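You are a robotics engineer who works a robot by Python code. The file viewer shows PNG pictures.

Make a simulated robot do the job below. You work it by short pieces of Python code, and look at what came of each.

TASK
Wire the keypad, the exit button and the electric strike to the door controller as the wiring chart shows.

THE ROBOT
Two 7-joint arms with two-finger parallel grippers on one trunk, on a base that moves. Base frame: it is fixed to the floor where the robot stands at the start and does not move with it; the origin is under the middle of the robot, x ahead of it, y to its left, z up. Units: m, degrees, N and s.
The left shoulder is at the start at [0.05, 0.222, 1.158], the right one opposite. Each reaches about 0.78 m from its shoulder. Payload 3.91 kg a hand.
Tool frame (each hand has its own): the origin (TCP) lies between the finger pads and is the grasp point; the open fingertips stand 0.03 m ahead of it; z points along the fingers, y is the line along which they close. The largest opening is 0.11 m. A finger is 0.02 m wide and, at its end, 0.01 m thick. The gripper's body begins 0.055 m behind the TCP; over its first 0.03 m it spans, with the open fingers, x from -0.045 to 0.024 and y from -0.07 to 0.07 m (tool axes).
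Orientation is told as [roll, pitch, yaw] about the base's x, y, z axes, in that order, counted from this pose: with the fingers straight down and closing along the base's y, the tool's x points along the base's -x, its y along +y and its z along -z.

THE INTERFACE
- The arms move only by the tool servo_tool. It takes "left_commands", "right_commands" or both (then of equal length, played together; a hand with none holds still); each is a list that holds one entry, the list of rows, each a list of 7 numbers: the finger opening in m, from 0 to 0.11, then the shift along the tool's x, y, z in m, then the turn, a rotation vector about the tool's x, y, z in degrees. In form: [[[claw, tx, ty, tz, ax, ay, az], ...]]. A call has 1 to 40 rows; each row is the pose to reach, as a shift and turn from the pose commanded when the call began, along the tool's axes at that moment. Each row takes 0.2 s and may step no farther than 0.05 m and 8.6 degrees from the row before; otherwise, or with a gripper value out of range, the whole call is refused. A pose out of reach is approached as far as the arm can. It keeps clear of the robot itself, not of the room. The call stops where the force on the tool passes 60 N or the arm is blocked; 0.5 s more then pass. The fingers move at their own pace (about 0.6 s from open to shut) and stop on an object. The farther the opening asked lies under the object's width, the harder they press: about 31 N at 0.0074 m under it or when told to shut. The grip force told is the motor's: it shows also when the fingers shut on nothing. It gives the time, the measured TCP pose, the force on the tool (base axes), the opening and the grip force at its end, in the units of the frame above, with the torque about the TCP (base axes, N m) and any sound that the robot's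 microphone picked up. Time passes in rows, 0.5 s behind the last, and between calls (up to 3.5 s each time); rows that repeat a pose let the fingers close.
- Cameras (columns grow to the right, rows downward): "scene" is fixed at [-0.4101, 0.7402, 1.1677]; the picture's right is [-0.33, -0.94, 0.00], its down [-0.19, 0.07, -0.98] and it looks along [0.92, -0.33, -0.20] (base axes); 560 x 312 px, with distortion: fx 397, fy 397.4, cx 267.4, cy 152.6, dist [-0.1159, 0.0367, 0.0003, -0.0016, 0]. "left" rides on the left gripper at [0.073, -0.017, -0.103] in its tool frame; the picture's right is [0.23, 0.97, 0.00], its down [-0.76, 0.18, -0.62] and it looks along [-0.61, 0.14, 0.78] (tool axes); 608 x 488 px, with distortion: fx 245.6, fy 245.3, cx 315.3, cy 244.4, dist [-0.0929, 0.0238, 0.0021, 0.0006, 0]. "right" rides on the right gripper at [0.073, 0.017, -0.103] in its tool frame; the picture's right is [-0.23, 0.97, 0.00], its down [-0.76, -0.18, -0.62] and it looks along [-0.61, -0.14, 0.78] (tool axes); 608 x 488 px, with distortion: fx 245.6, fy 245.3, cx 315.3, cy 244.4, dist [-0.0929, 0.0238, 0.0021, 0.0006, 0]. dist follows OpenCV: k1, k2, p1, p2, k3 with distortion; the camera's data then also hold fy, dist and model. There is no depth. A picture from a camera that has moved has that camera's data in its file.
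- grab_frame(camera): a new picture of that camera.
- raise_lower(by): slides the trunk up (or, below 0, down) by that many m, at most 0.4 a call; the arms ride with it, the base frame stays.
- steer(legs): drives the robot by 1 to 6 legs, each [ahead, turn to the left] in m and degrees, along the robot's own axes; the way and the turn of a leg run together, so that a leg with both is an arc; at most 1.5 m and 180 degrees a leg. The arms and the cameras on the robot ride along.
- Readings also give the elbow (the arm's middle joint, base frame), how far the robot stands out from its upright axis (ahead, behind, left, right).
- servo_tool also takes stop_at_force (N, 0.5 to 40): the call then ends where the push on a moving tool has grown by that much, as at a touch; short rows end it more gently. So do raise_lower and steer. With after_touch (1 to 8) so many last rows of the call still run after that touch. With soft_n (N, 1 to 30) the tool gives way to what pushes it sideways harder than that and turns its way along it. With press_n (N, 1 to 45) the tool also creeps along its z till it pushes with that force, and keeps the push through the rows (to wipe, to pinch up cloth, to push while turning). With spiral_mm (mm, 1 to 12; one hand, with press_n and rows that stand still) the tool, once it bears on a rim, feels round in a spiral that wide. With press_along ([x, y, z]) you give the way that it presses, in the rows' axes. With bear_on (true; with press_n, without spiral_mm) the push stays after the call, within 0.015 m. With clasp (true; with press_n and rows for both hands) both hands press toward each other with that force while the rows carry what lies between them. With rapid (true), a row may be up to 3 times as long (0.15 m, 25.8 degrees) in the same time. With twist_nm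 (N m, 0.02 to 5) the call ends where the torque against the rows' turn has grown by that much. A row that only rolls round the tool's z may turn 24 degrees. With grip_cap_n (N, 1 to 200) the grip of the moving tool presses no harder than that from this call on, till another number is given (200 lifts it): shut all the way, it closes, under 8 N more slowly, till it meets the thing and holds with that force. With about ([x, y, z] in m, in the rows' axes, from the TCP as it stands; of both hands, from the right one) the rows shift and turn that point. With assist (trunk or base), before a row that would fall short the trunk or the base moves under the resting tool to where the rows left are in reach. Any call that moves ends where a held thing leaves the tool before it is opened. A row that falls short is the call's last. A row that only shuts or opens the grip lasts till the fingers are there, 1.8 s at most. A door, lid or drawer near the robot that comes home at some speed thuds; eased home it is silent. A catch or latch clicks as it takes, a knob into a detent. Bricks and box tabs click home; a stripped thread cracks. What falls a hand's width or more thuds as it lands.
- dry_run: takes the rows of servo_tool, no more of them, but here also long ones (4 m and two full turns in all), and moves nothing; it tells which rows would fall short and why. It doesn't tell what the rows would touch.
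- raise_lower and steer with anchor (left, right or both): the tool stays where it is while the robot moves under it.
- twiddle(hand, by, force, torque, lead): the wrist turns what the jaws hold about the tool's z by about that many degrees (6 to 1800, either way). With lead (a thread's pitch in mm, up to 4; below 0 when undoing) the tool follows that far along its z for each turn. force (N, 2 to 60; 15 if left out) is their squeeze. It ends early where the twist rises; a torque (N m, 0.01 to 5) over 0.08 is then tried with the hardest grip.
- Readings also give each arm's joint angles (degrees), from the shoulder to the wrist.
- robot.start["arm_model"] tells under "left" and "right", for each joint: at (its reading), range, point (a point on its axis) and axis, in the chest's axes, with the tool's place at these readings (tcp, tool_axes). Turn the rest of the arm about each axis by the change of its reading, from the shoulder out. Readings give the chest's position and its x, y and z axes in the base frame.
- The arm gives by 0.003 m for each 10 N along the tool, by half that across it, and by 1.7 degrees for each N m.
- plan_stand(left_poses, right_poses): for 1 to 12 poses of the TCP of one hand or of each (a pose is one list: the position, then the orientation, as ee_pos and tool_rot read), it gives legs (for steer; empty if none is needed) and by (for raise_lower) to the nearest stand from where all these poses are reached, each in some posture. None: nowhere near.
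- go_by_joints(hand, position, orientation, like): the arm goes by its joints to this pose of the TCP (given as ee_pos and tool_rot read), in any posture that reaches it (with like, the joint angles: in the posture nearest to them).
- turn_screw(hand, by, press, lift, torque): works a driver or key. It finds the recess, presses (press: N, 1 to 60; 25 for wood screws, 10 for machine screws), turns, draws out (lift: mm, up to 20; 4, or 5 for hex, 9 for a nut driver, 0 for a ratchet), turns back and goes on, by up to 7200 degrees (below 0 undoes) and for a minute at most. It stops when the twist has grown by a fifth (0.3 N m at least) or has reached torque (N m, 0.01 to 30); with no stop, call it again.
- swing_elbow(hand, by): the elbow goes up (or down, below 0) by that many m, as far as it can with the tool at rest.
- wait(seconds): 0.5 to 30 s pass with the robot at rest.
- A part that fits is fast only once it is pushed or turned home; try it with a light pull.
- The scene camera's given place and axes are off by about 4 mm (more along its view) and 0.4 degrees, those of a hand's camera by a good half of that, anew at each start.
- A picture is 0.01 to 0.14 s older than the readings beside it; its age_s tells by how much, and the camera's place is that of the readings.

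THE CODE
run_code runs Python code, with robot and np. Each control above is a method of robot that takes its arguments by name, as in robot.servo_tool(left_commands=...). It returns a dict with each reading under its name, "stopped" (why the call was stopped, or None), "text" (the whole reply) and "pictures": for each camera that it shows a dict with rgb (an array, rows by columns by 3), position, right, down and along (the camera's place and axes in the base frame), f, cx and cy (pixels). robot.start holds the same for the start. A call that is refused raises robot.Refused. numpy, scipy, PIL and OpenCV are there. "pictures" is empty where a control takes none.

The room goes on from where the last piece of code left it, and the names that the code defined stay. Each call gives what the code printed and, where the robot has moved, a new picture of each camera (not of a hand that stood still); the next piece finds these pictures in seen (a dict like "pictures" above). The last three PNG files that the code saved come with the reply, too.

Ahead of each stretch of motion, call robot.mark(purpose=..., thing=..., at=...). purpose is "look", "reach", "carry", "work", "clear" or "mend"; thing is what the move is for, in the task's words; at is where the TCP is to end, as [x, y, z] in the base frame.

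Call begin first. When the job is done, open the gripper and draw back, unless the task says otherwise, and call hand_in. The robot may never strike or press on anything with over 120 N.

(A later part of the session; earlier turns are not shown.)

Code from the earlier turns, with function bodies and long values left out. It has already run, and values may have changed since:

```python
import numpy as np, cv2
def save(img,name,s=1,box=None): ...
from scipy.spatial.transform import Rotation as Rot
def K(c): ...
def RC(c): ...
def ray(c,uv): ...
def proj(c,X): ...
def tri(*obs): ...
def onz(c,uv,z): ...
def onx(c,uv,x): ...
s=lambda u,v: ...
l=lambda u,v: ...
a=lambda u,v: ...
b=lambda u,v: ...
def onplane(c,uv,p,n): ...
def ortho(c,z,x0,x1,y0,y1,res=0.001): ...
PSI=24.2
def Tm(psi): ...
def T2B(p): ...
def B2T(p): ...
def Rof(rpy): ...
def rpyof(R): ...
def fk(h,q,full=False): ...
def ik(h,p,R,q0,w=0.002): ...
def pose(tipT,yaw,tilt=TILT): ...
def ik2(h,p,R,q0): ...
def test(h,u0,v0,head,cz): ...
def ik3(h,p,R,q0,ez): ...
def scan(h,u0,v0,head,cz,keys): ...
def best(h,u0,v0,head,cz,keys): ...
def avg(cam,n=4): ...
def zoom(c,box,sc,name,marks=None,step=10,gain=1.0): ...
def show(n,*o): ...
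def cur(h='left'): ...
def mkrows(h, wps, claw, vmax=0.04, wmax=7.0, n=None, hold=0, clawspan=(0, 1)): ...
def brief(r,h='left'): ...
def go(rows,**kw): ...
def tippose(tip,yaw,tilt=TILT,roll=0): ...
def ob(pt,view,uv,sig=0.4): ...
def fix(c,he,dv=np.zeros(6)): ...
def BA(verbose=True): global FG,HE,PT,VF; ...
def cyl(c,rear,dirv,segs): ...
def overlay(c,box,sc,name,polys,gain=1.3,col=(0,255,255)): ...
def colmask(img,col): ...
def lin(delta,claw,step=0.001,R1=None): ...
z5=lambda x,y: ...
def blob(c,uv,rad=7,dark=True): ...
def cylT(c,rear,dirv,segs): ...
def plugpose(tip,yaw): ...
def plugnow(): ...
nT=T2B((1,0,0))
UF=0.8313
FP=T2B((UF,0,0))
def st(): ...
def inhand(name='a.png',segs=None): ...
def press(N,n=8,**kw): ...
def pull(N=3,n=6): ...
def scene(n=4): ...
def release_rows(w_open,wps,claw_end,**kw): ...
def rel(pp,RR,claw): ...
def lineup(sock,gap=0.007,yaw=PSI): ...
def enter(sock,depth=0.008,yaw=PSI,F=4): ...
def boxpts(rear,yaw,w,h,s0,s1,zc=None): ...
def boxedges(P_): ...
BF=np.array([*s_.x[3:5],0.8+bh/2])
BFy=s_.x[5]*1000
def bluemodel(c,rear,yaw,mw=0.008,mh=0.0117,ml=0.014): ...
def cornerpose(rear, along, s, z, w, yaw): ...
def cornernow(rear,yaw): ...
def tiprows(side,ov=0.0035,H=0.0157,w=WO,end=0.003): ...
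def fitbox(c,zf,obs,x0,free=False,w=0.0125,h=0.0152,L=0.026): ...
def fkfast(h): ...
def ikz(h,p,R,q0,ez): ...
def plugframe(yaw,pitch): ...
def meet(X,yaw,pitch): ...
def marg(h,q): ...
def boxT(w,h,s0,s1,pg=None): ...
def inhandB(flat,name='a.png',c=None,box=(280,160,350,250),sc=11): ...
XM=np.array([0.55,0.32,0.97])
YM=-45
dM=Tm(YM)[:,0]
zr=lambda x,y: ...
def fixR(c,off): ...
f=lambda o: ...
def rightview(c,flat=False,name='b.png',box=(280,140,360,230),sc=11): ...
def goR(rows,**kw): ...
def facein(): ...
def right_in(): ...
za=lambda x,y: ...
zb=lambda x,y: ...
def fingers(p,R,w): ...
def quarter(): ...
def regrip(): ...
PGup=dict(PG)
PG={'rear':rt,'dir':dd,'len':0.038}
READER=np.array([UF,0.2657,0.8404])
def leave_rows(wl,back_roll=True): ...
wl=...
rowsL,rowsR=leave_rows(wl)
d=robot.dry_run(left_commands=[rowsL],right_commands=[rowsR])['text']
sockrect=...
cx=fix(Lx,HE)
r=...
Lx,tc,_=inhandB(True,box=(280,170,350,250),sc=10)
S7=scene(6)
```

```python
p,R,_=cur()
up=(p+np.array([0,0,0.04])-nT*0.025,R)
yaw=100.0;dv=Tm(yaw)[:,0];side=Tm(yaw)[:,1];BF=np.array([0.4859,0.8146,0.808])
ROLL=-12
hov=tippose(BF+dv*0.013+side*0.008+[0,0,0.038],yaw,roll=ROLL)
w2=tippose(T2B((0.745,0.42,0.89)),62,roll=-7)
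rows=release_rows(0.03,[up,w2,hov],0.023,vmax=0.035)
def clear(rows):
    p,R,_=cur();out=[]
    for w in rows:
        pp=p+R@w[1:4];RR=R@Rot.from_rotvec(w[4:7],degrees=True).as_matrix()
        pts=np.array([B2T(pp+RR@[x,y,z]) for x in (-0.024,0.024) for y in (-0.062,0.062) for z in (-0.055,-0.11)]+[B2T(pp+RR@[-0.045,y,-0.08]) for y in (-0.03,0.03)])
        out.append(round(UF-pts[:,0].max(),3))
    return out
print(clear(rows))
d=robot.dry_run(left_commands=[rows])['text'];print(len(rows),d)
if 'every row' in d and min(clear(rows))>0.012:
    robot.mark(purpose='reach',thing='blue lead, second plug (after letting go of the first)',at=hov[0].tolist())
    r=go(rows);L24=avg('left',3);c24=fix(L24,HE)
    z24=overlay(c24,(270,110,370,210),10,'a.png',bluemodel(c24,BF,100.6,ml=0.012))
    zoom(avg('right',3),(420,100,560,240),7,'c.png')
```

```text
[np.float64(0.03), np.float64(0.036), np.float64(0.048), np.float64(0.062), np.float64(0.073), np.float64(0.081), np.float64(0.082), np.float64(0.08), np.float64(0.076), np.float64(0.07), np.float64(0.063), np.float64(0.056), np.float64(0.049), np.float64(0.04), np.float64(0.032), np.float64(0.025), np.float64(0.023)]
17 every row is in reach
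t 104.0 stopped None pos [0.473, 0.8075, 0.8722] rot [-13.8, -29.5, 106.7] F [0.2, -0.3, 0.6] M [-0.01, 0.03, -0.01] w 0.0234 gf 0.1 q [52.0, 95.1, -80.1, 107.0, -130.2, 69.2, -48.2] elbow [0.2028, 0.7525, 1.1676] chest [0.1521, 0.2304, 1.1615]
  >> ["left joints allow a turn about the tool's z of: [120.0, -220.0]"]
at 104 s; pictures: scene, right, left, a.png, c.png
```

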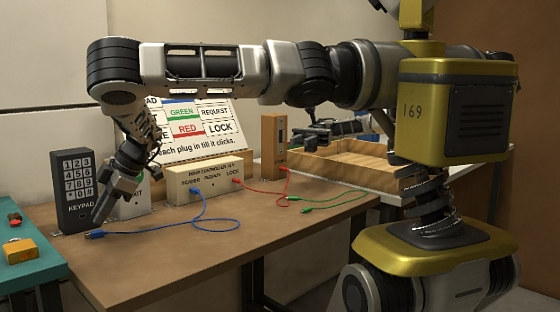

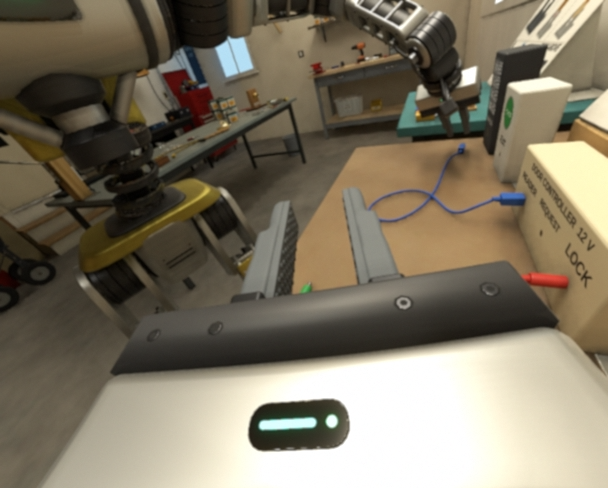

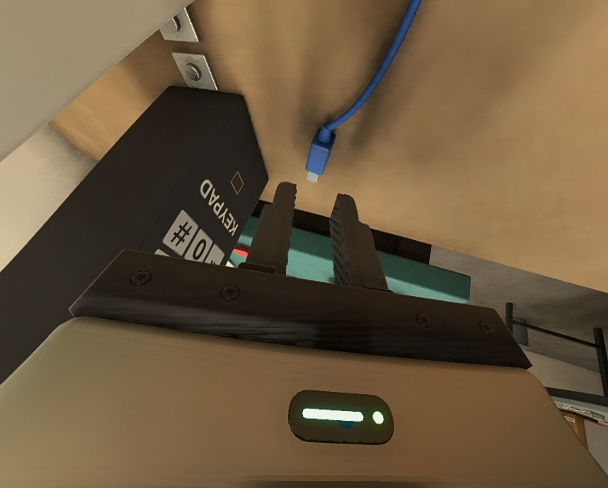

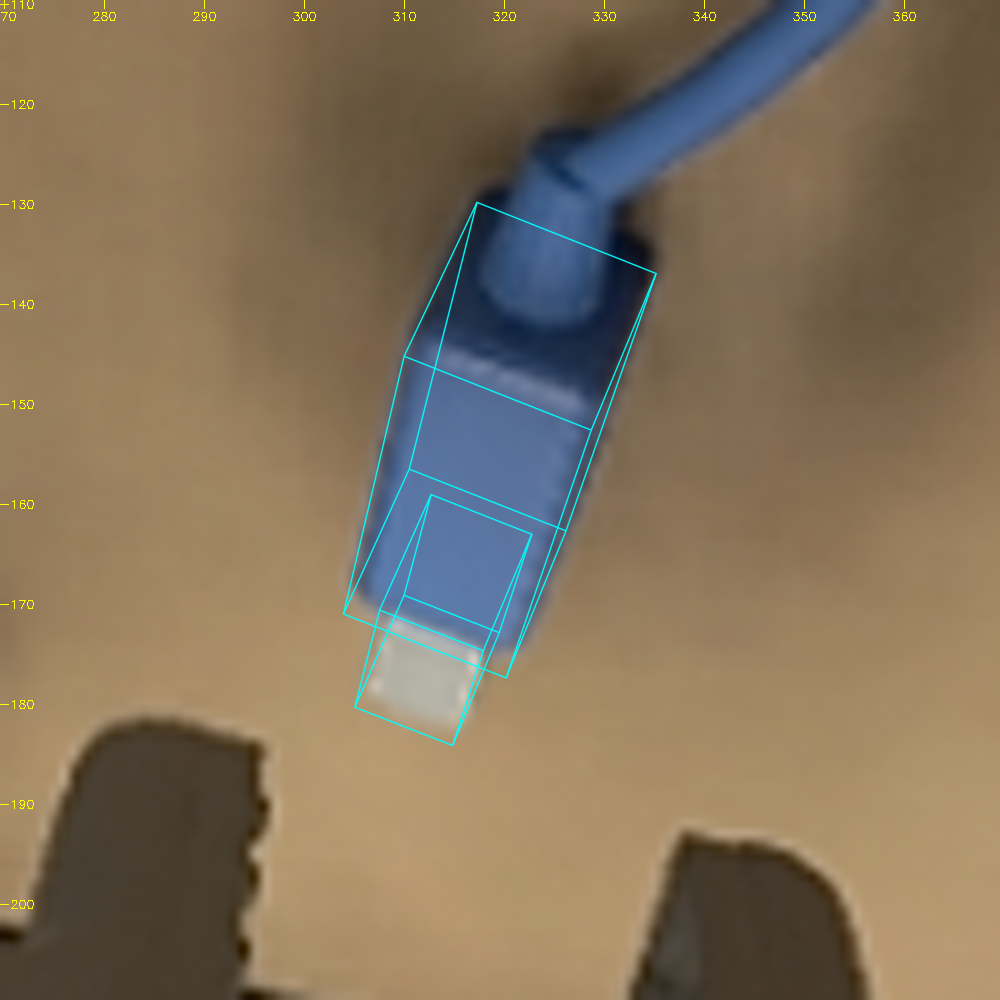

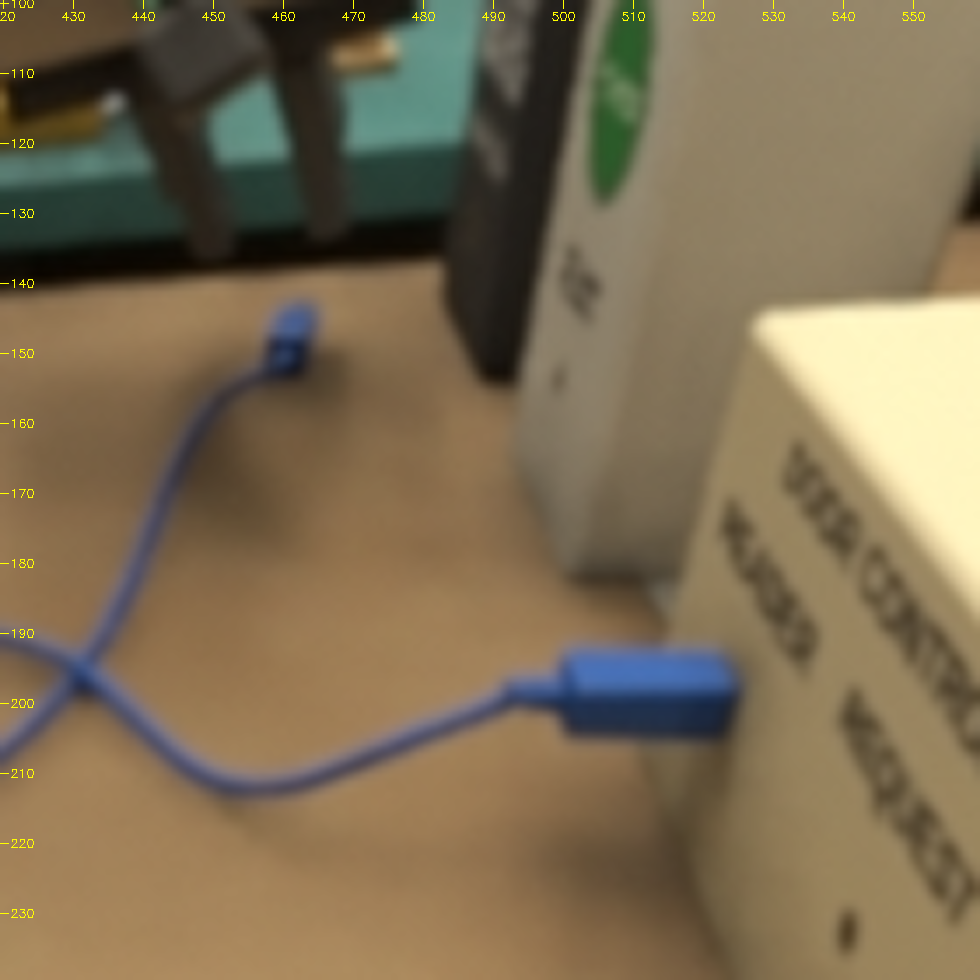

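```python
BF=BF-dv*0.0013+side*0.0003
tip=BF+dv*0.0125+side*0.001;tip[2]=0.811;g2=tippose(tip,yaw,roll=ROLL)
rows=mkrows('left',[g2],0.023,vmax=0.012);print(clear(rows))
robot.mark(purpose='reach',thing='blue lead, second plug',at=g2[0].tolist())
r=go(rows)
p,R,w=cur();print('low corner',(p+R@[0.01,w/2+0.008,0.0294])[2],Tm(yaw).T@(p+R[:,2]*0.03-BF))
if np.linalg.norm(r['left_contact_force'])<3:
    r=go([[0.0,0,0,0,0,0,0]]*2)
    PG=dict(PGup);inhandB(False);
```

```text
[np.float64(0.023), np.float64(0.021), np.float64(0.019), np.float64(0.017), np.float64(0.016)]
t 105.5 stopped None pos [0.4792, 0.8103, 0.836] rot [-13.4, -29.1, 107.0] F [0.4, -0.2, 0.1] M [-0.01, 0.01, 0.01] w 0.0234 gf 0.2 q [49.4, 90.6, -82.0, 101.6, -132.1, 65.5, -45.9] elbow [0.2224, 0.7491, 1.1547] chest [0.1521, 0.2304, 1.1615]
  >> ["left joints allow a turn about the tool's z of: [120.0, -210.0]"]
low corner 0.802157951520035 [0.0132 0.0019 0.0025]
t 106.2 stopped None pos [0.4791, 0.8102, 0.8364] rot [-13.8, -28.8, 107.1] F [-0.5, -0.2, 0.3] M [0.02, -0.05, 0.02] w 0.0118 gf 31.2 q [49.4, 90.9, -82.0, 101.8, -132.2, 65.0, -45.5] elbow [0.2229, 0.7502, 1.1555] chest [0.1521, 0.2304, 1.1615]
  >> ["left joints allow a turn about the tool's z of: [120.0, -210.0]"]
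at 106 s; pictures: scene, left, a.png
```

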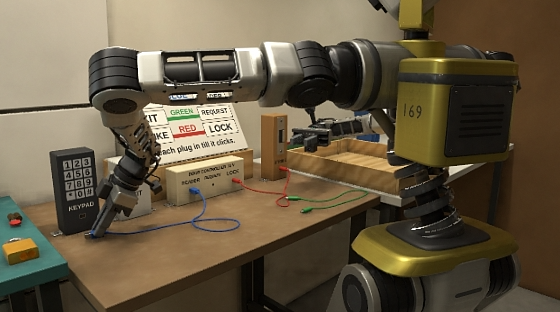

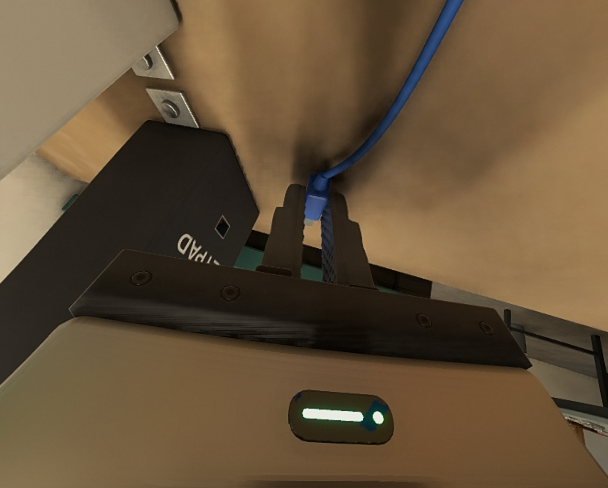

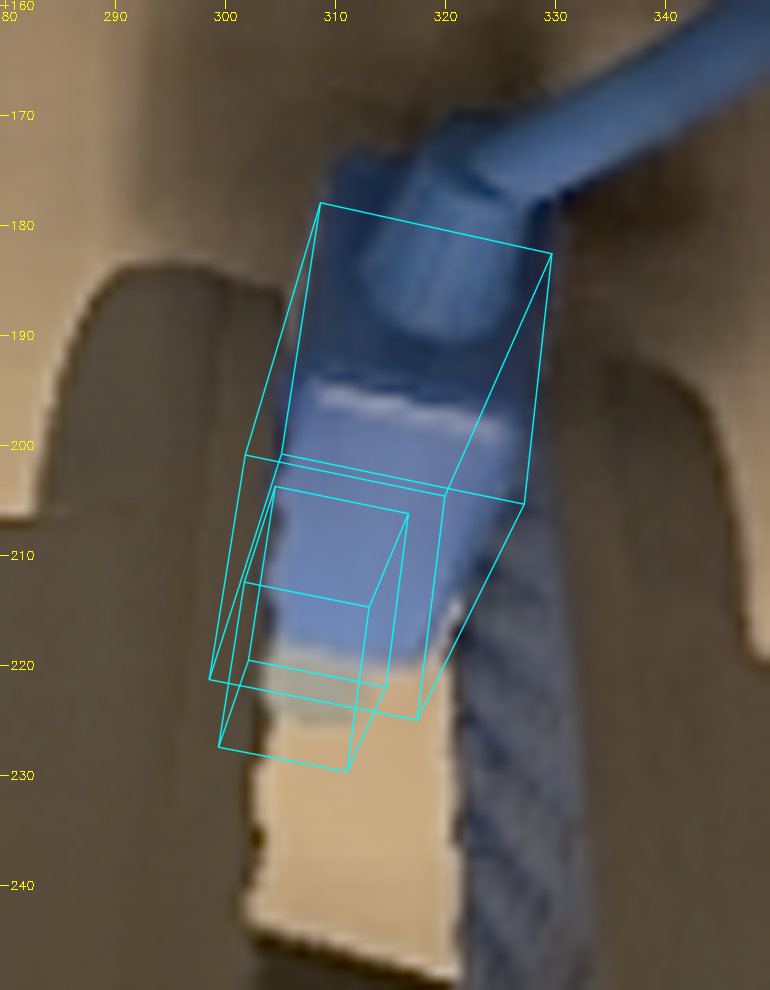

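```python
DOWN=np.array([0.5,0,0.866])
PG=dict(PGup);PG['rear']=PGup['rear']+0.002*DOWN-0.0013*PG['dir']
Lm=plugpose(XM+dM*0.0125,YM)
wl=[tippose(T2B((0.76,0.54,0.855)),96,roll=-11),tippose(T2B((0.755,0.38,0.895)),48,roll=-3),tippose(T2B((0.735,0.21,0.93)),-3),Lm]
rows=mkrows('left',wl,0.0,vmax=0.04,wmax=7.8);print(clear(rows))
d=robot.dry_run(left_commands=[rows])['text'];print(len(rows),d)
if 'every row' in d:
    robot.mark(purpose='carry',thing='blue lead, second plug to the right hand for a quarter turn',at=Lm[0].tolist())
    r=go(rows);facein();inhandB(False);rightview(avg('right',3))
```

```text
[np.float64(0.022), np.float64(0.032), np.float64(0.04), np.float64(0.045), np.float64(0.049), np.float64(0.052), np.float64(0.056), np.float64(0.061), np.float64(0.067), np.float64(0.075), np.float64(0.082), np.float64(0.089), np.float64(0.093), np.float64(0.093), np.float64(0.091), np.float64(0.087), np.float64(0.087), np.float64(0.089), np.float64(0.093), np.float64(0.101), np.float64(0.11), np.float64(0.123), np.float64(0.137), np.float64(0.149), np.float64(0.153)]
25 every row is in reach
t 111.5 stopped None pos [0.5306, 0.3387, 0.9962] rot [0.3, -29.8, -45.3] F [0.6, 0.2, -0.2] M [0.0, 0.04, 0.0] w 0.0118 gf 31.1 q [73.3, 54.2, -71.8, 134.6, -110.7, 75.3, -145.4] elbow [0.3914, 0.6773, 1.1136] chest [0.1522, 0.2304, 1.1616]
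  >> ["left joints allow a turn about the tool's z of: [30.0, -340.0]"]
face in right tool [-0.0017  0.0018  0.0641]
at 112 s; pictures: scene, left, a.png, b.png
```

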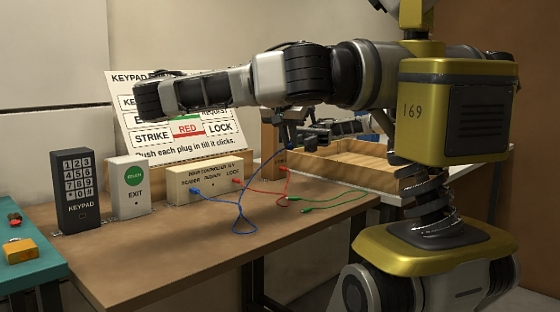

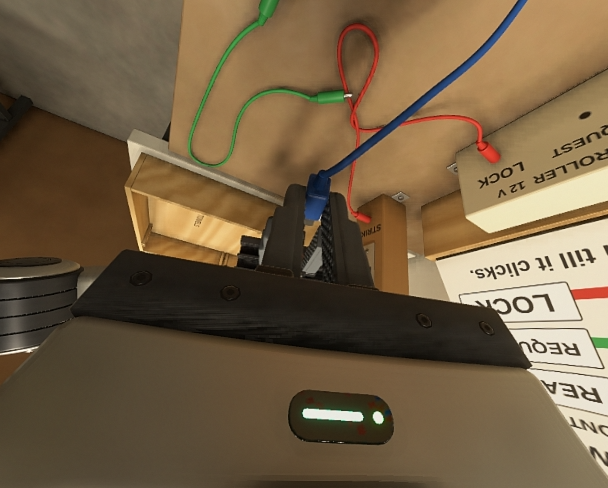

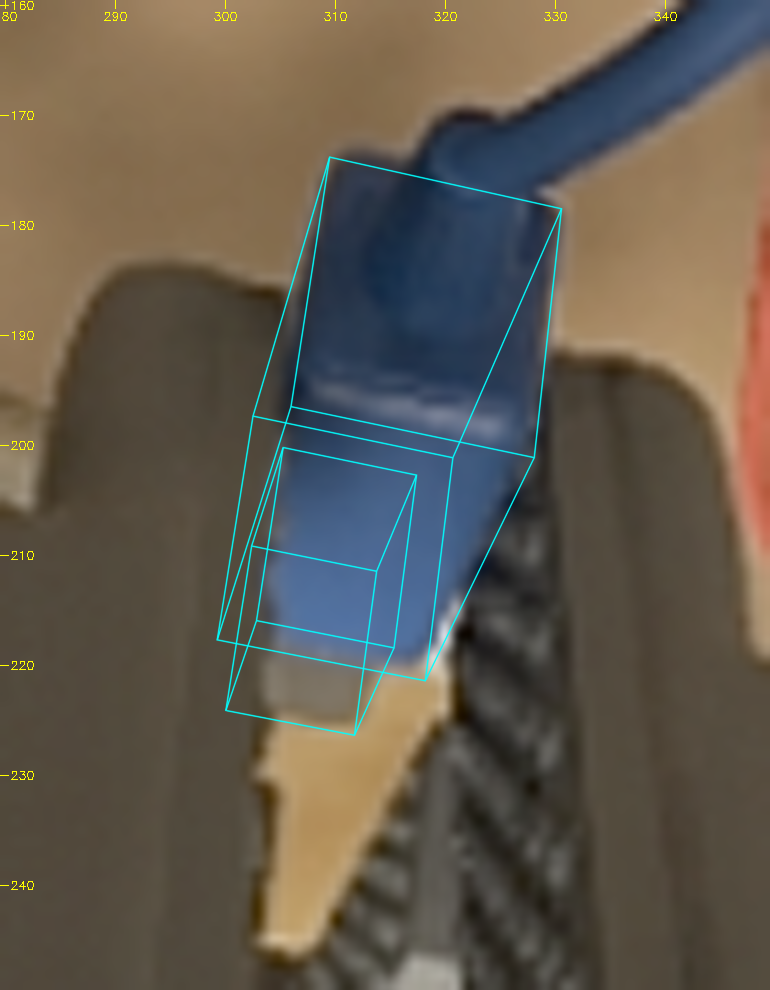

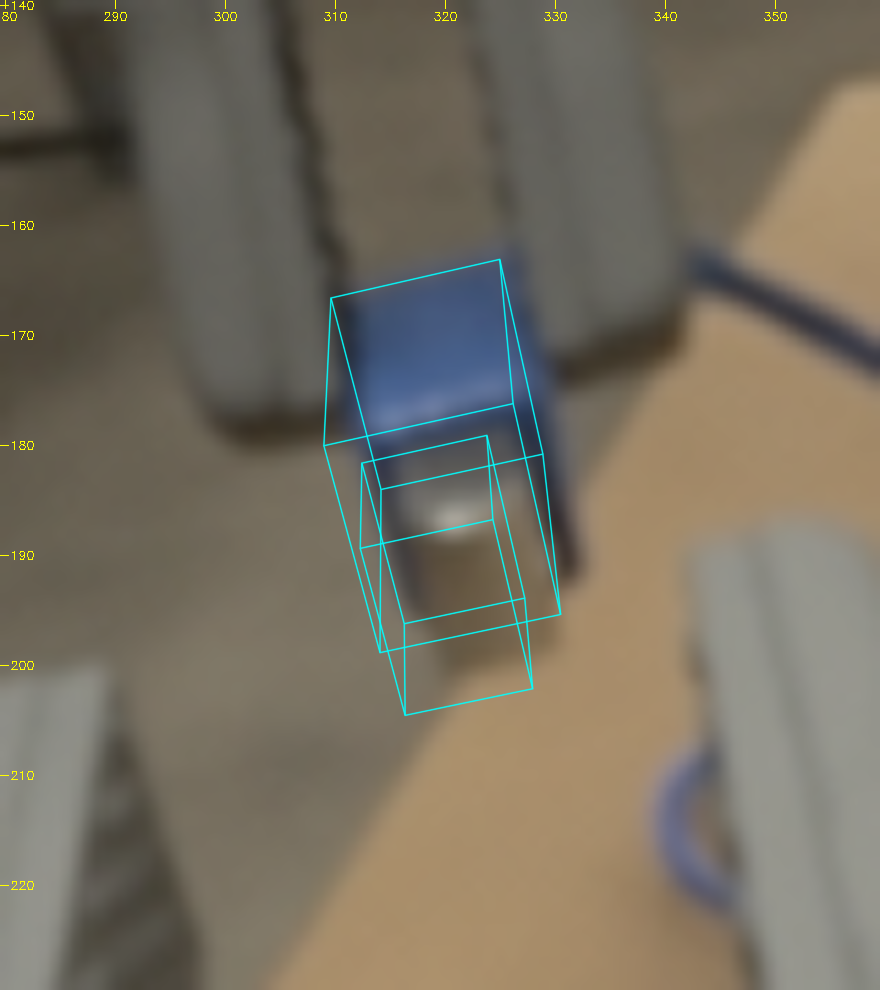

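```python
d=np.array([-0.0012,0.0023,0.0641-0.0318])
pr,Rr,_=cur('right');robot.mark(purpose='reach',thing='blue lead, nose of the second plug (right hand)',at=(pr+Rr@d).tolist())
r=goR([[0.018,float(d[0]*k1),float(d[1]*k1),float(d[2]*k2),0,0,0] for k1,k2 in [(0.4,0.2),(0.8,0.5),(1,0.75),(1,0.92),(1,1)]]);facein()
Rx=avg('right',3);rightview(Rx,box=(280,165,360,255));inhandB(False,box=(270,165,360,265),sc=9);
```

```text
t 113.0 stopped None pos [0.5719, 0.2961, 0.9689] rot [150.0, 89.9, 104.9] F [-1.1, -0.3, -0.1] M [0.0, 0.02, -0.01] w 0.0179 gf 0.1 q [64.1, 2.5, -75.7, 39.8, -28.1, 98.5, -102.0] elbow [0.4706, 0.0099, 1.0368] chest [0.1521, 0.2304, 1.1616]
  >> ["right joints allow a turn about the tool's z of: [290.0, -70.0]"]
   left F [0.6, 0.2, -0.3] w 0.0117
face in right tool [-0.0013  0.0008  0.0317]
at 113 s; pictures: scene, right, b.png, a.png
```

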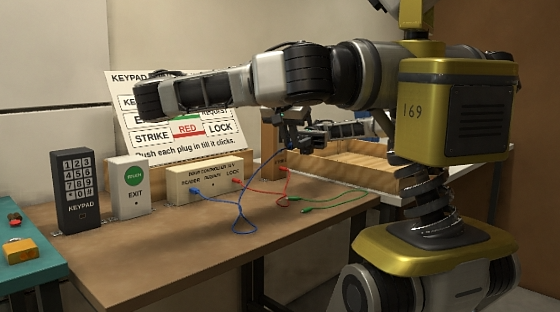

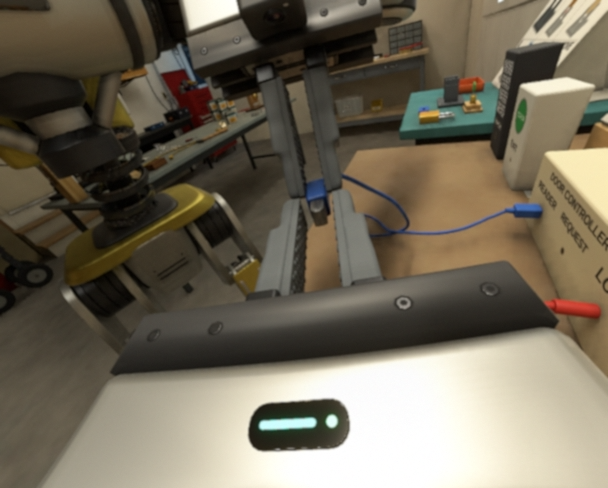

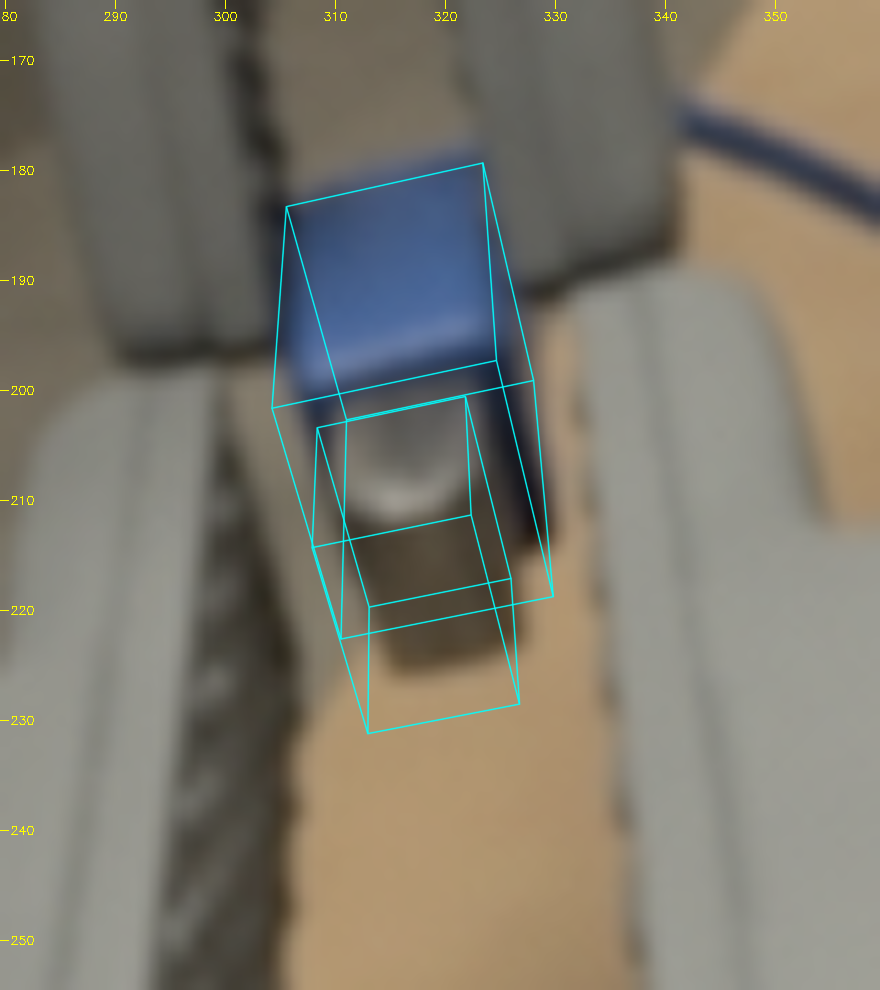

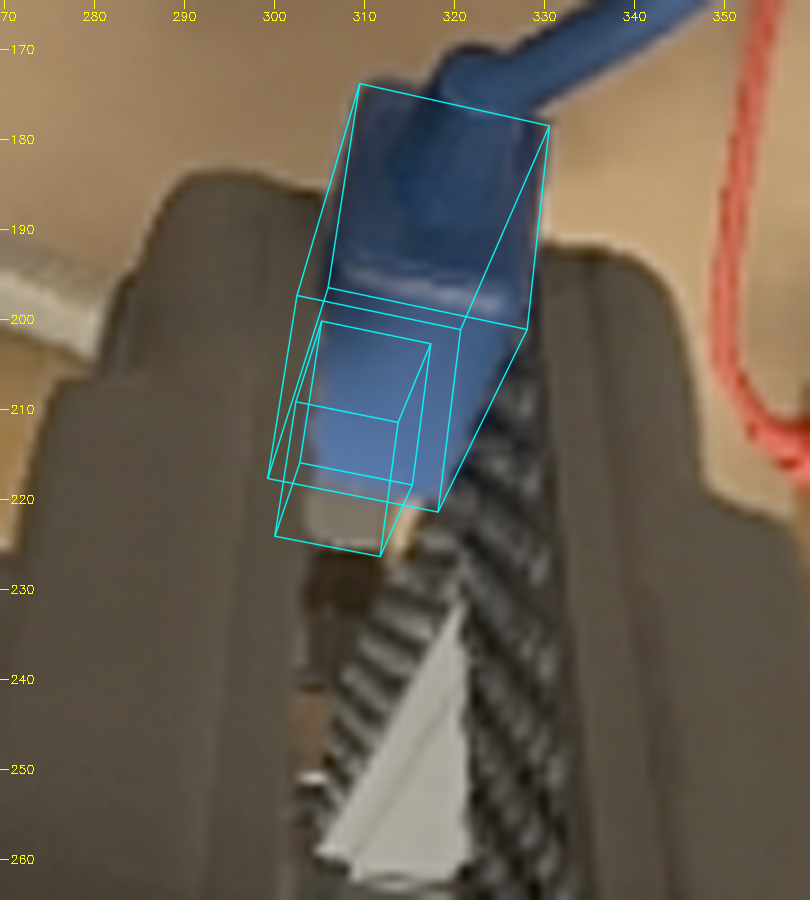

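```python
r=goR([[0.0,0,0,0,0,0,0]]*2)
if 0.006<r['right_gripper_width']<0.0085:
    quarter()
    L25,tc,z25=inhandB(True,box=(270,160,370,260),sc=10)
```

```text
t 113.7 stopped None pos [0.5719, 0.2959, 0.9689] rot [110.7, 89.7, 65.7] F [-1.6, -0.6, 0.1] M [0.04, -0.09, 0.03] w 0.0069 gf 31.1 q [64.1, 2.4, -75.7, 39.7, -28.2, 98.6, -102.2] elbow [0.4706, 0.0099, 1.0368] chest [0.1521, 0.2304, 1.1616]
  >> ["right joints allow a turn about the tool's z of: [290.0, -70.0]"]
   left F [1.6, 0.5, -1.3] w 0.0117
t 114.3 stopped None pos [0.5306, 0.3387, 0.9959] rot [0.1, -29.8, -45.1] F [0.3, -0.6, 0.2] M [0.0, -0.01, 0.03] w 0.0301 gf 0.2 q [73.2, 54.3, -71.8, 134.5, -110.6, 75.1, -145.4] elbow [0.3894, 0.6807, 1.1162] chest [0.1521, 0.2304, 1.1616]
  >> ["left joints allow a turn about the tool's z of: [30.0, -340.0]"]
t 115.9 stopped None pos [0.5729, 0.2975, 0.9685] rot [-90.3, -0.1, -135.3] F [0.0, 0.6, 0.1] M [0.0, 0.02, 0.01] w 0.0069 gf 30.8 q [68.3, 2.6, -87.8, 39.0, -16.8, 97.2, -15.9] elbow [0.4785, 0.011, 1.0541] chest [0.1521, 0.2304, 1.1616]
  >> ["right joints allow a turn about the tool's z of: [200.0, -160.0]"]
   left F [-0.5, 1.1, 0.2] w 0.0301
face in right tool [-0.0009  0.0012  0.0314]
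at 116 s; pictures: scene, right, left, a.png
```

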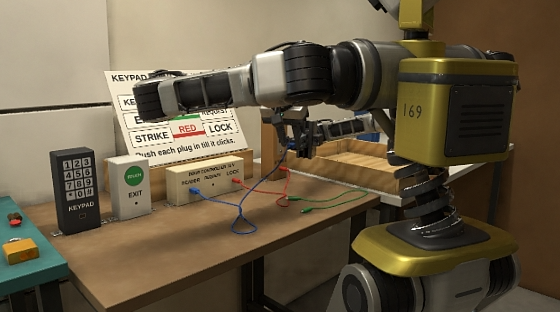

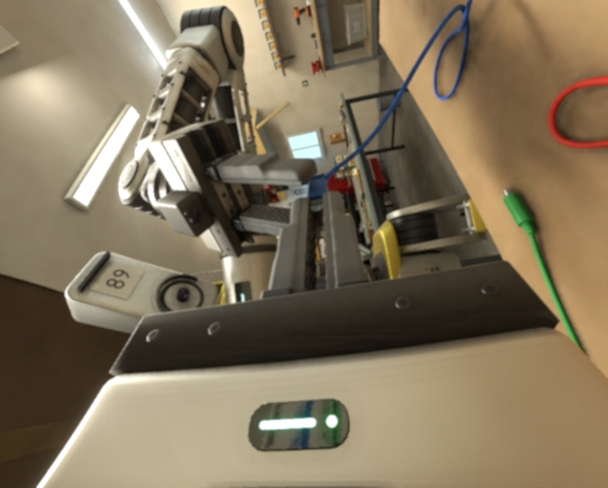

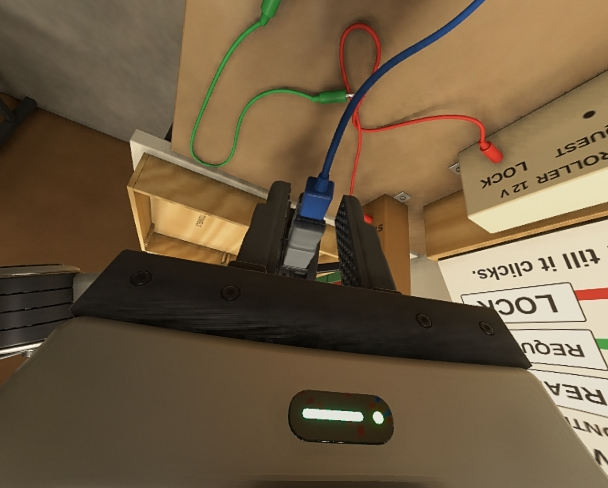

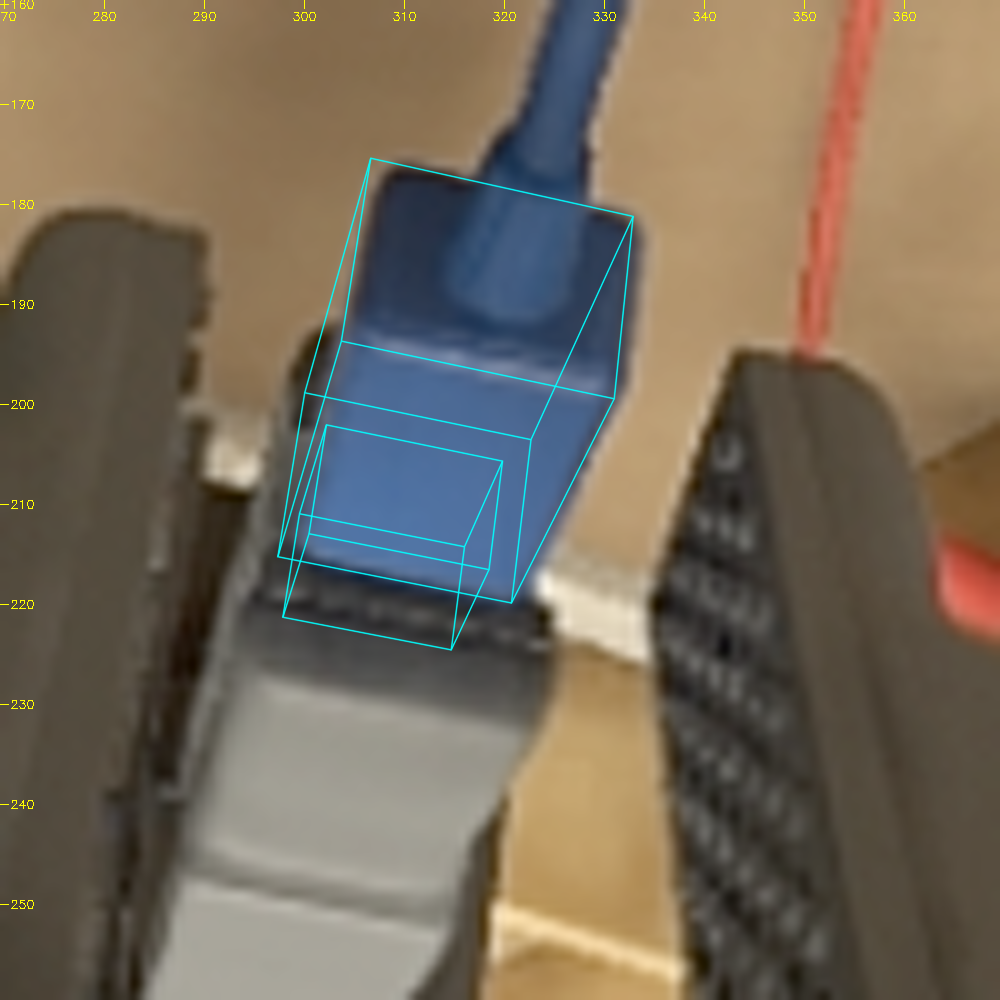

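```python
p,R,_=cur();Wrear=p+R@PG['rear']+[0,0,0.0006]
d=np.array([0.0033,0.0005,0.0027]);robot.mark(purpose='reach',thing='blue lead, turned plug (left hand grips it again)',at=(p+R@d).tolist())
r=go([[0.021]+list(map(float,d*0.6))+[0,0,0],[0.021]+list(map(float,d))+[0,0,0]]+[[0.0]+list(map(float,d))+[0,0,0]]*3);print('right F',r['right_contact_force'])
p,R,_=cur();pr,Rr,_=cur('right');rt=R.T@(Wrear-p);dd=R.T@(-Rr[:,2]);print(rt,dd);rt[1]=0;dd[1]=0;dd/=np.linalg.norm(dd)
PG={'rear':rt,'dir':dd,'len':0.0375}
L26,tc,z26=inhandB(True,box=(280,170,350,250),sc=12)
KEY=np.array([0.8308,0.5661,0.8404])
wl=[tippose(T2B((0.705,0.17,0.94)),-15),tippose(T2B((0.745,0.36,0.90)),15),plugpose(T2B(KEY+[-0.02,-0.035,0.012]),PSI)]
more=[plugpose(T2B(KEY+[-0.008,0,0]),PSI),plugpose(T2B(KEY+[0.016,0,0]),PSI)]
rows=mkrows('left',wl+more,0.0,vmax=0.035);print(robot.dry_run(left_commands=[rows])['text'])
```

```text
t 117.4 stopped None pos [0.5299, 0.3402, 0.9936] rot [0.2, -29.8, -45.0] F [1.2, 0.7, -0.5] M [0.06, 0.01, 0.11] w 0.0149 gf 31.3 q [72.7, 54.7, -72.1, 134.9, -111.4, 74.8, -145.1] elbow [0.388, 0.6806, 1.1142] chest [0.1521, 0.2304, 1.1616]
  >> ["left joints allow a turn about the tool's z of: [30.0, -340.0]"]
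right F [-1.0, -1.5, 0.3]
[ 0.0098 -0.0006  0.0237] [-0.866  -0.0035  0.5   ]
every row is in reach
at 117 s; pictures: scene, left, a.png
```

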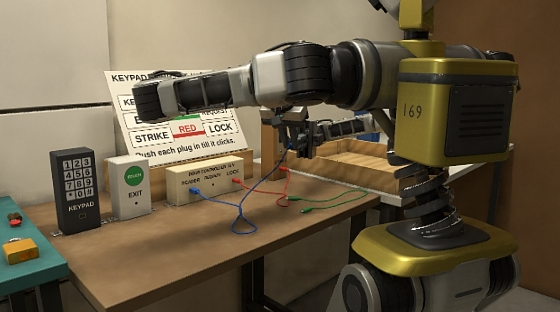

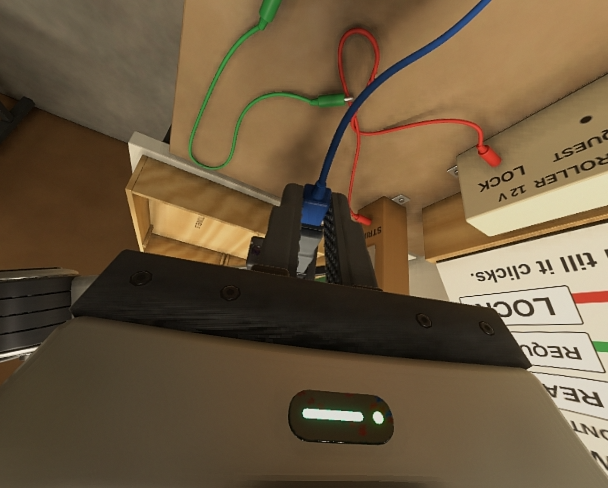

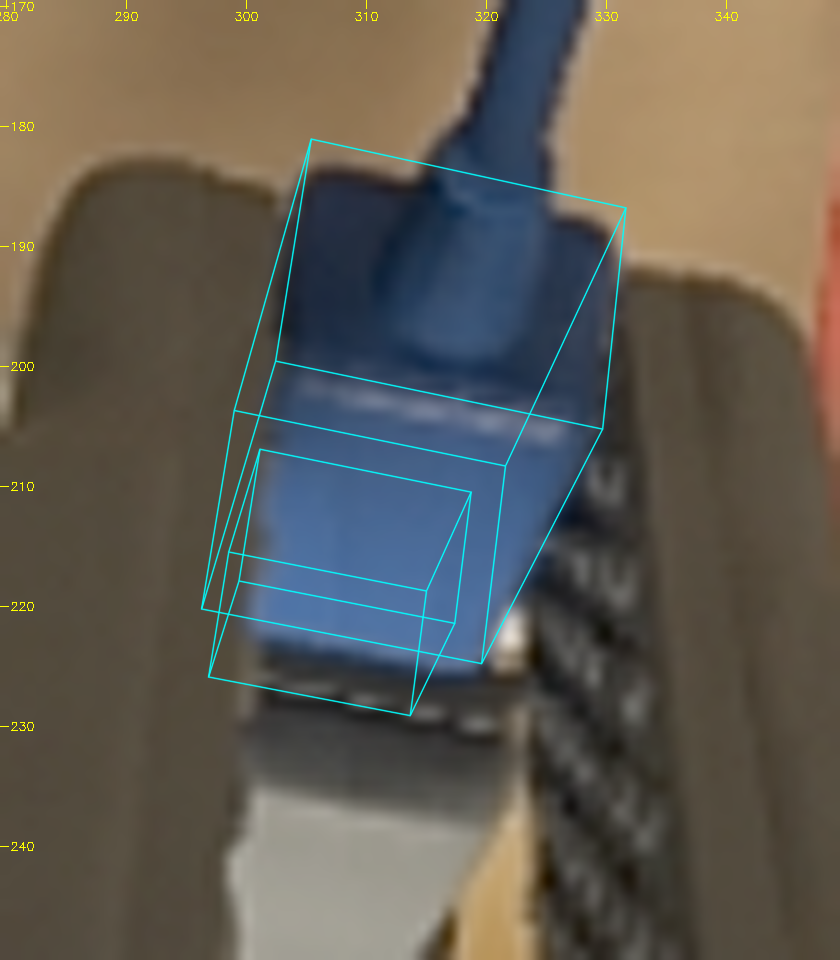

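```python
PG={'rear':np.array([0.0089,0,0.0226]),'dir':np.array([-0.8660254,0,0.5]),'len':0.038}
wl=[tippose(T2B((0.705,0.17,0.94)),-15),tippose(T2B((0.745,0.37,0.895)),16),plugpose(T2B(KEY+[-0.03,-0.025,0.012]),PSI),plugpose(T2B(KEY+[-0.009,-0.0005,0]),PSI)]
rowsL=[[0.0,0,0,0,0,0,0]]*2+mkrows('left',wl,0.0,vmax=0.035,wmax=7.5)
pr,Rr,_=cur('right')
rowsR=mkrows('right',[(pr-Rr[:,2]*0.035,Rr),(np.array([0.56,0.16,1.02]),Rr),(np.array([0.48,0.0,1.07]),Rr)],0.03,n=len(rowsL))
print(np.round(rowsR[:4],3))
d=robot.dry_run(left_commands=[rowsL],right_commands=[rowsR])['text'];print(len(rowsL),len(rowsR),d)
if 'every row' in d:
    robot.mark(purpose='carry',thing='blue lead, second plug to the keypad',at=wl[-1][0].tolist())
    goR([[0.022,0,0,0,0,0,0]])
    r=go(rowsL,right_commands=[rowsR]);brief(r,'right');st()
    L27,tc,z27=inhandB(True,box=(280,170,350,250),sc=12);c27=fix(L27,HE)
    e=blob(L27,proj(c27,PT['exit'])[0],10);print(e,B2T(onplane(c27,e[0],T2B((0.831,0,0)),nT)),B2T(PT['exit']))
    overlay(c27,(280,170,350,250),12,'b.png',[proj(c27,sockrect(KEY))],gain=1.8)
```

```text
[[ 0.03   0.001  0.    -0.006  0.     0.     0.   ]
 [ 0.03   0.003  0.    -0.022  0.     0.     0.   ]
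 [ 0.03  -0.001 -0.    -0.036  0.     0.     0.   ]
 [ 0.03  -0.012 -0.002 -0.045  0.     0.     0.   ]]
22 22 every row is in reach
t 118.0 stopped None pos [0.5725, 0.2971, 0.9684] rot [-90.2, 0.1, -135.1] F [0.1, -0.1, -0.5] M [0.03, -0.01, -0.02] w 0.0219 gf 0.2 q [68.3, 2.8, -87.7, 39.2, -16.8, 97.1, -16.2] elbow [0.4752, 0.0058, 1.0512] chest [0.1521, 0.2304, 1.1616]
  >> ["right joints allow a turn about the tool's z of: [200.0, -160.0]"]
   left F [0.5, -0.1, -0.3] w 0.0148
t 122.9 stopped None pos [0.4801, 0.8372, 0.8638] rot [-0.2, -30.0, 24.1] F [-1.2, 0.2, -0.3] M [0.01, -0.01, 0.02] w 0.0148 gf 31.1 q [50.2, 104.4, -87.0, 97.6, -102.8, 25.6, -148.9] elbow [0.1679, 0.7444, 1.1992] chest [0.1522, 0.2305, 1.1616]
  >> ["left joints allow a turn about the tool's z of: [20.0, -320.0]", "right joints allow a turn about the tool's z of: [210.0, -180.0]"]
t 122.9 stopped None pos [0.4811, 0.0005, 1.071] rot [-90.2, 0.1, -135.2] F [0.1, 0.8, -0.2] M [0.02, -0.02, -0.01] w 0.0301 gf 0.2 q [74.3, 61.1, -85.4, 88.4, -10.1, 107.7, -9.9] elbow [0.3476, -0.2453, 1.1185] chest [0.1522, 0.2305, 1.1616]
  >> ["left joints allow a turn about the tool's z of: [20.0, -320.0]", "right joints allow a turn about the tool's z of: [210.0, -180.0]"]
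plug tip T [0.8227 0.5666 0.8398] yaw 24.0 pitch 0.0
(array([116.3114, 194.1881]), np.float64(68.6929902395741)) [0.831  0.431  0.8398] [0.8309 0.4313 0.8403]
at 123 s; pictures: scene, right, left, a.png, b.png
```

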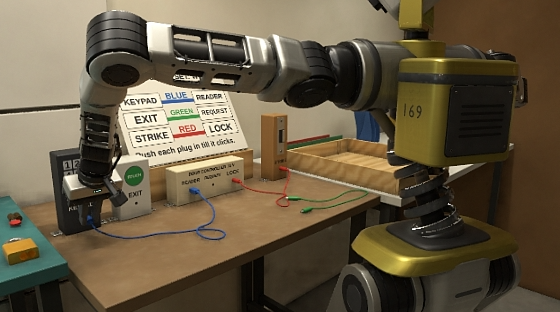

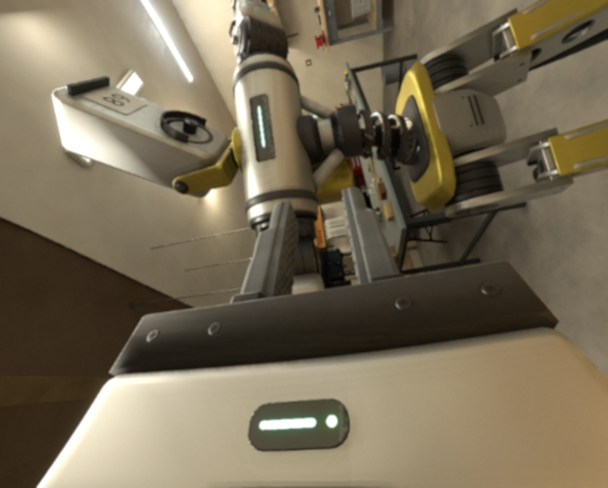

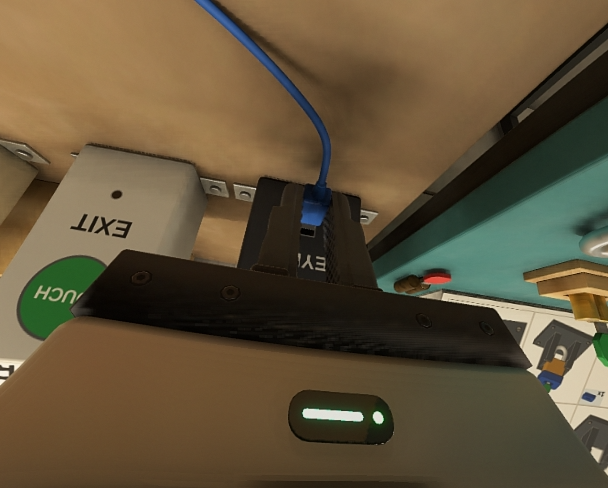

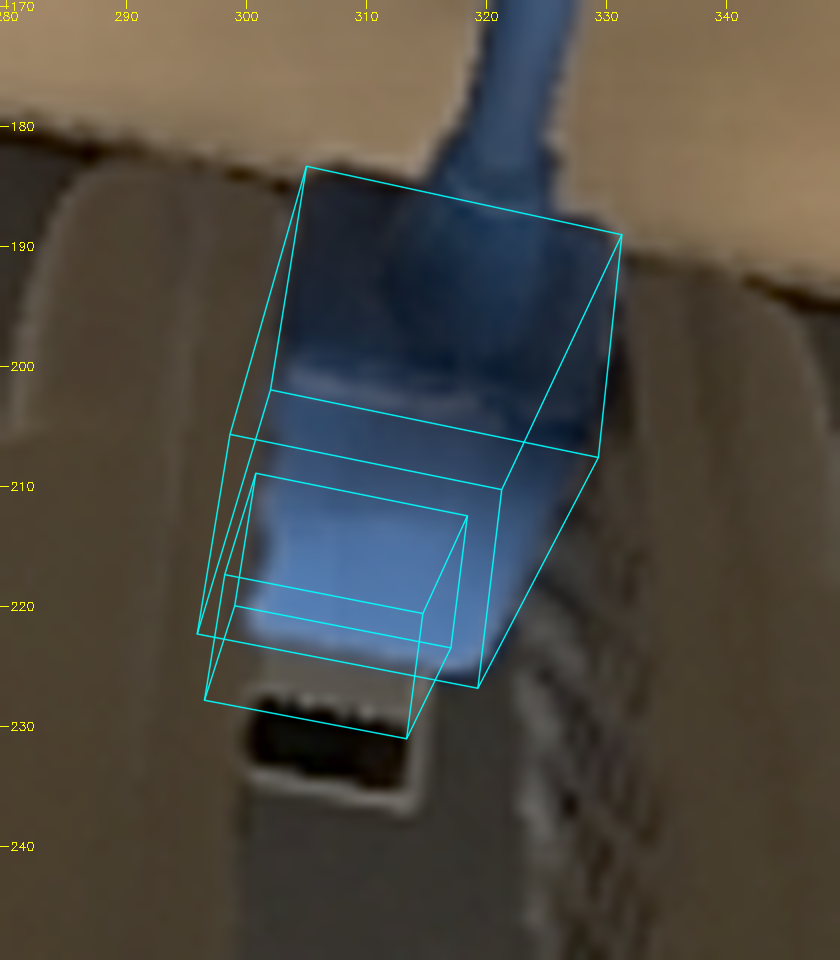

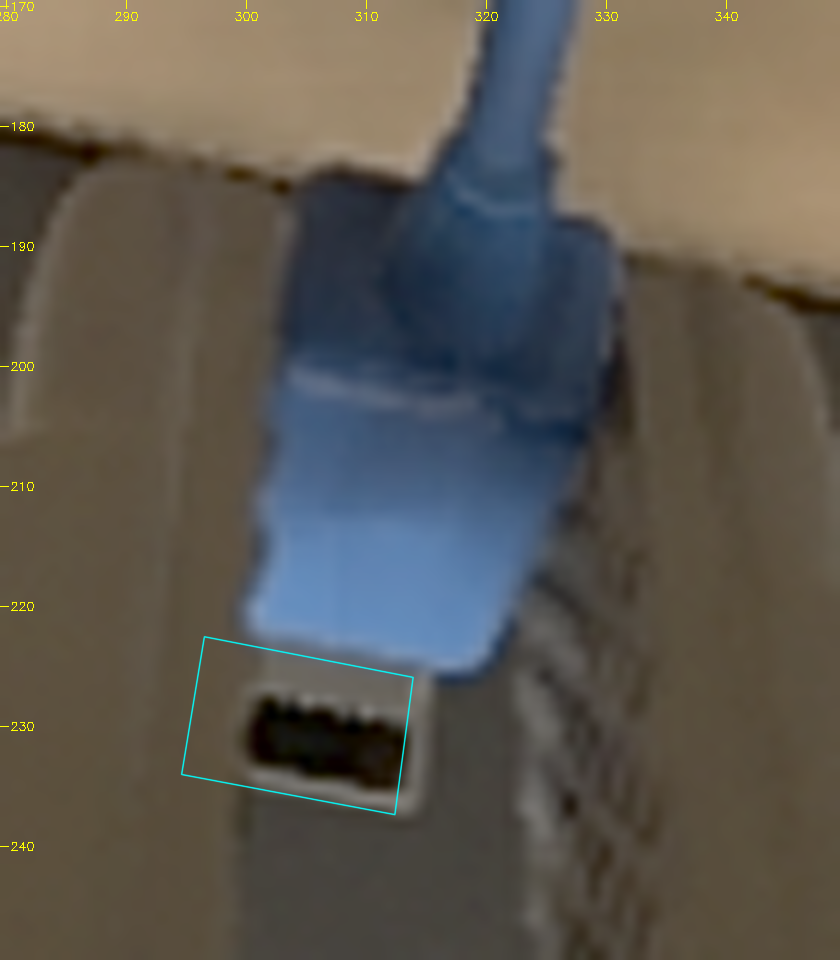

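```python
robot.mark(purpose='work',thing='blue lead, push plug into the keypad',at=plugpose(T2B(KEY+[0.012,0,0]),PSI)[0].tolist())
t=enter(np.array([0.8308,0.5666,0.8403]),depth=0.010)
Lx=avg('left',3);zoom(Lx,(280,170,350,250),12,'a.png',gain=1.8);
```

```text
t 125.1 stopped stopped in row 9 (left hand): the force on the tool changed by as much as was asked; the commanded pose now lies on the row's line, as far along as the tool got pos [0.4881, 0.8387, 0.8639] rot [-0.2, -30.0, 24.1] F [-0.6, 0.3, -0.5] M [0.01, 0.0, 0.04] w 0.0148 gf 31.2 q [50.3, 103.3, -86.1, 95.9, -101.2, 26.6, -150.6] elbow [0.1689, 0.7478, 1.1949] chest [0.1521, 0.2304, 1.1616]
  >> ["left joints allow a turn about the tool's z of: [20.0, -320.0]", "stopped in row 9 (left hand): the force on the tool changed by as much as was asked; the commanded pose now lies on the row's line, as far along as the tool got"]
plug tip T [0.8306 0.5647 0.8399] yaw 24.0 pitch 0.0
F_T [-0.4243  0.5196 -0.5   ] depth -0.00019979254197655116
at 125 s; pictures: scene, left, a.png
```

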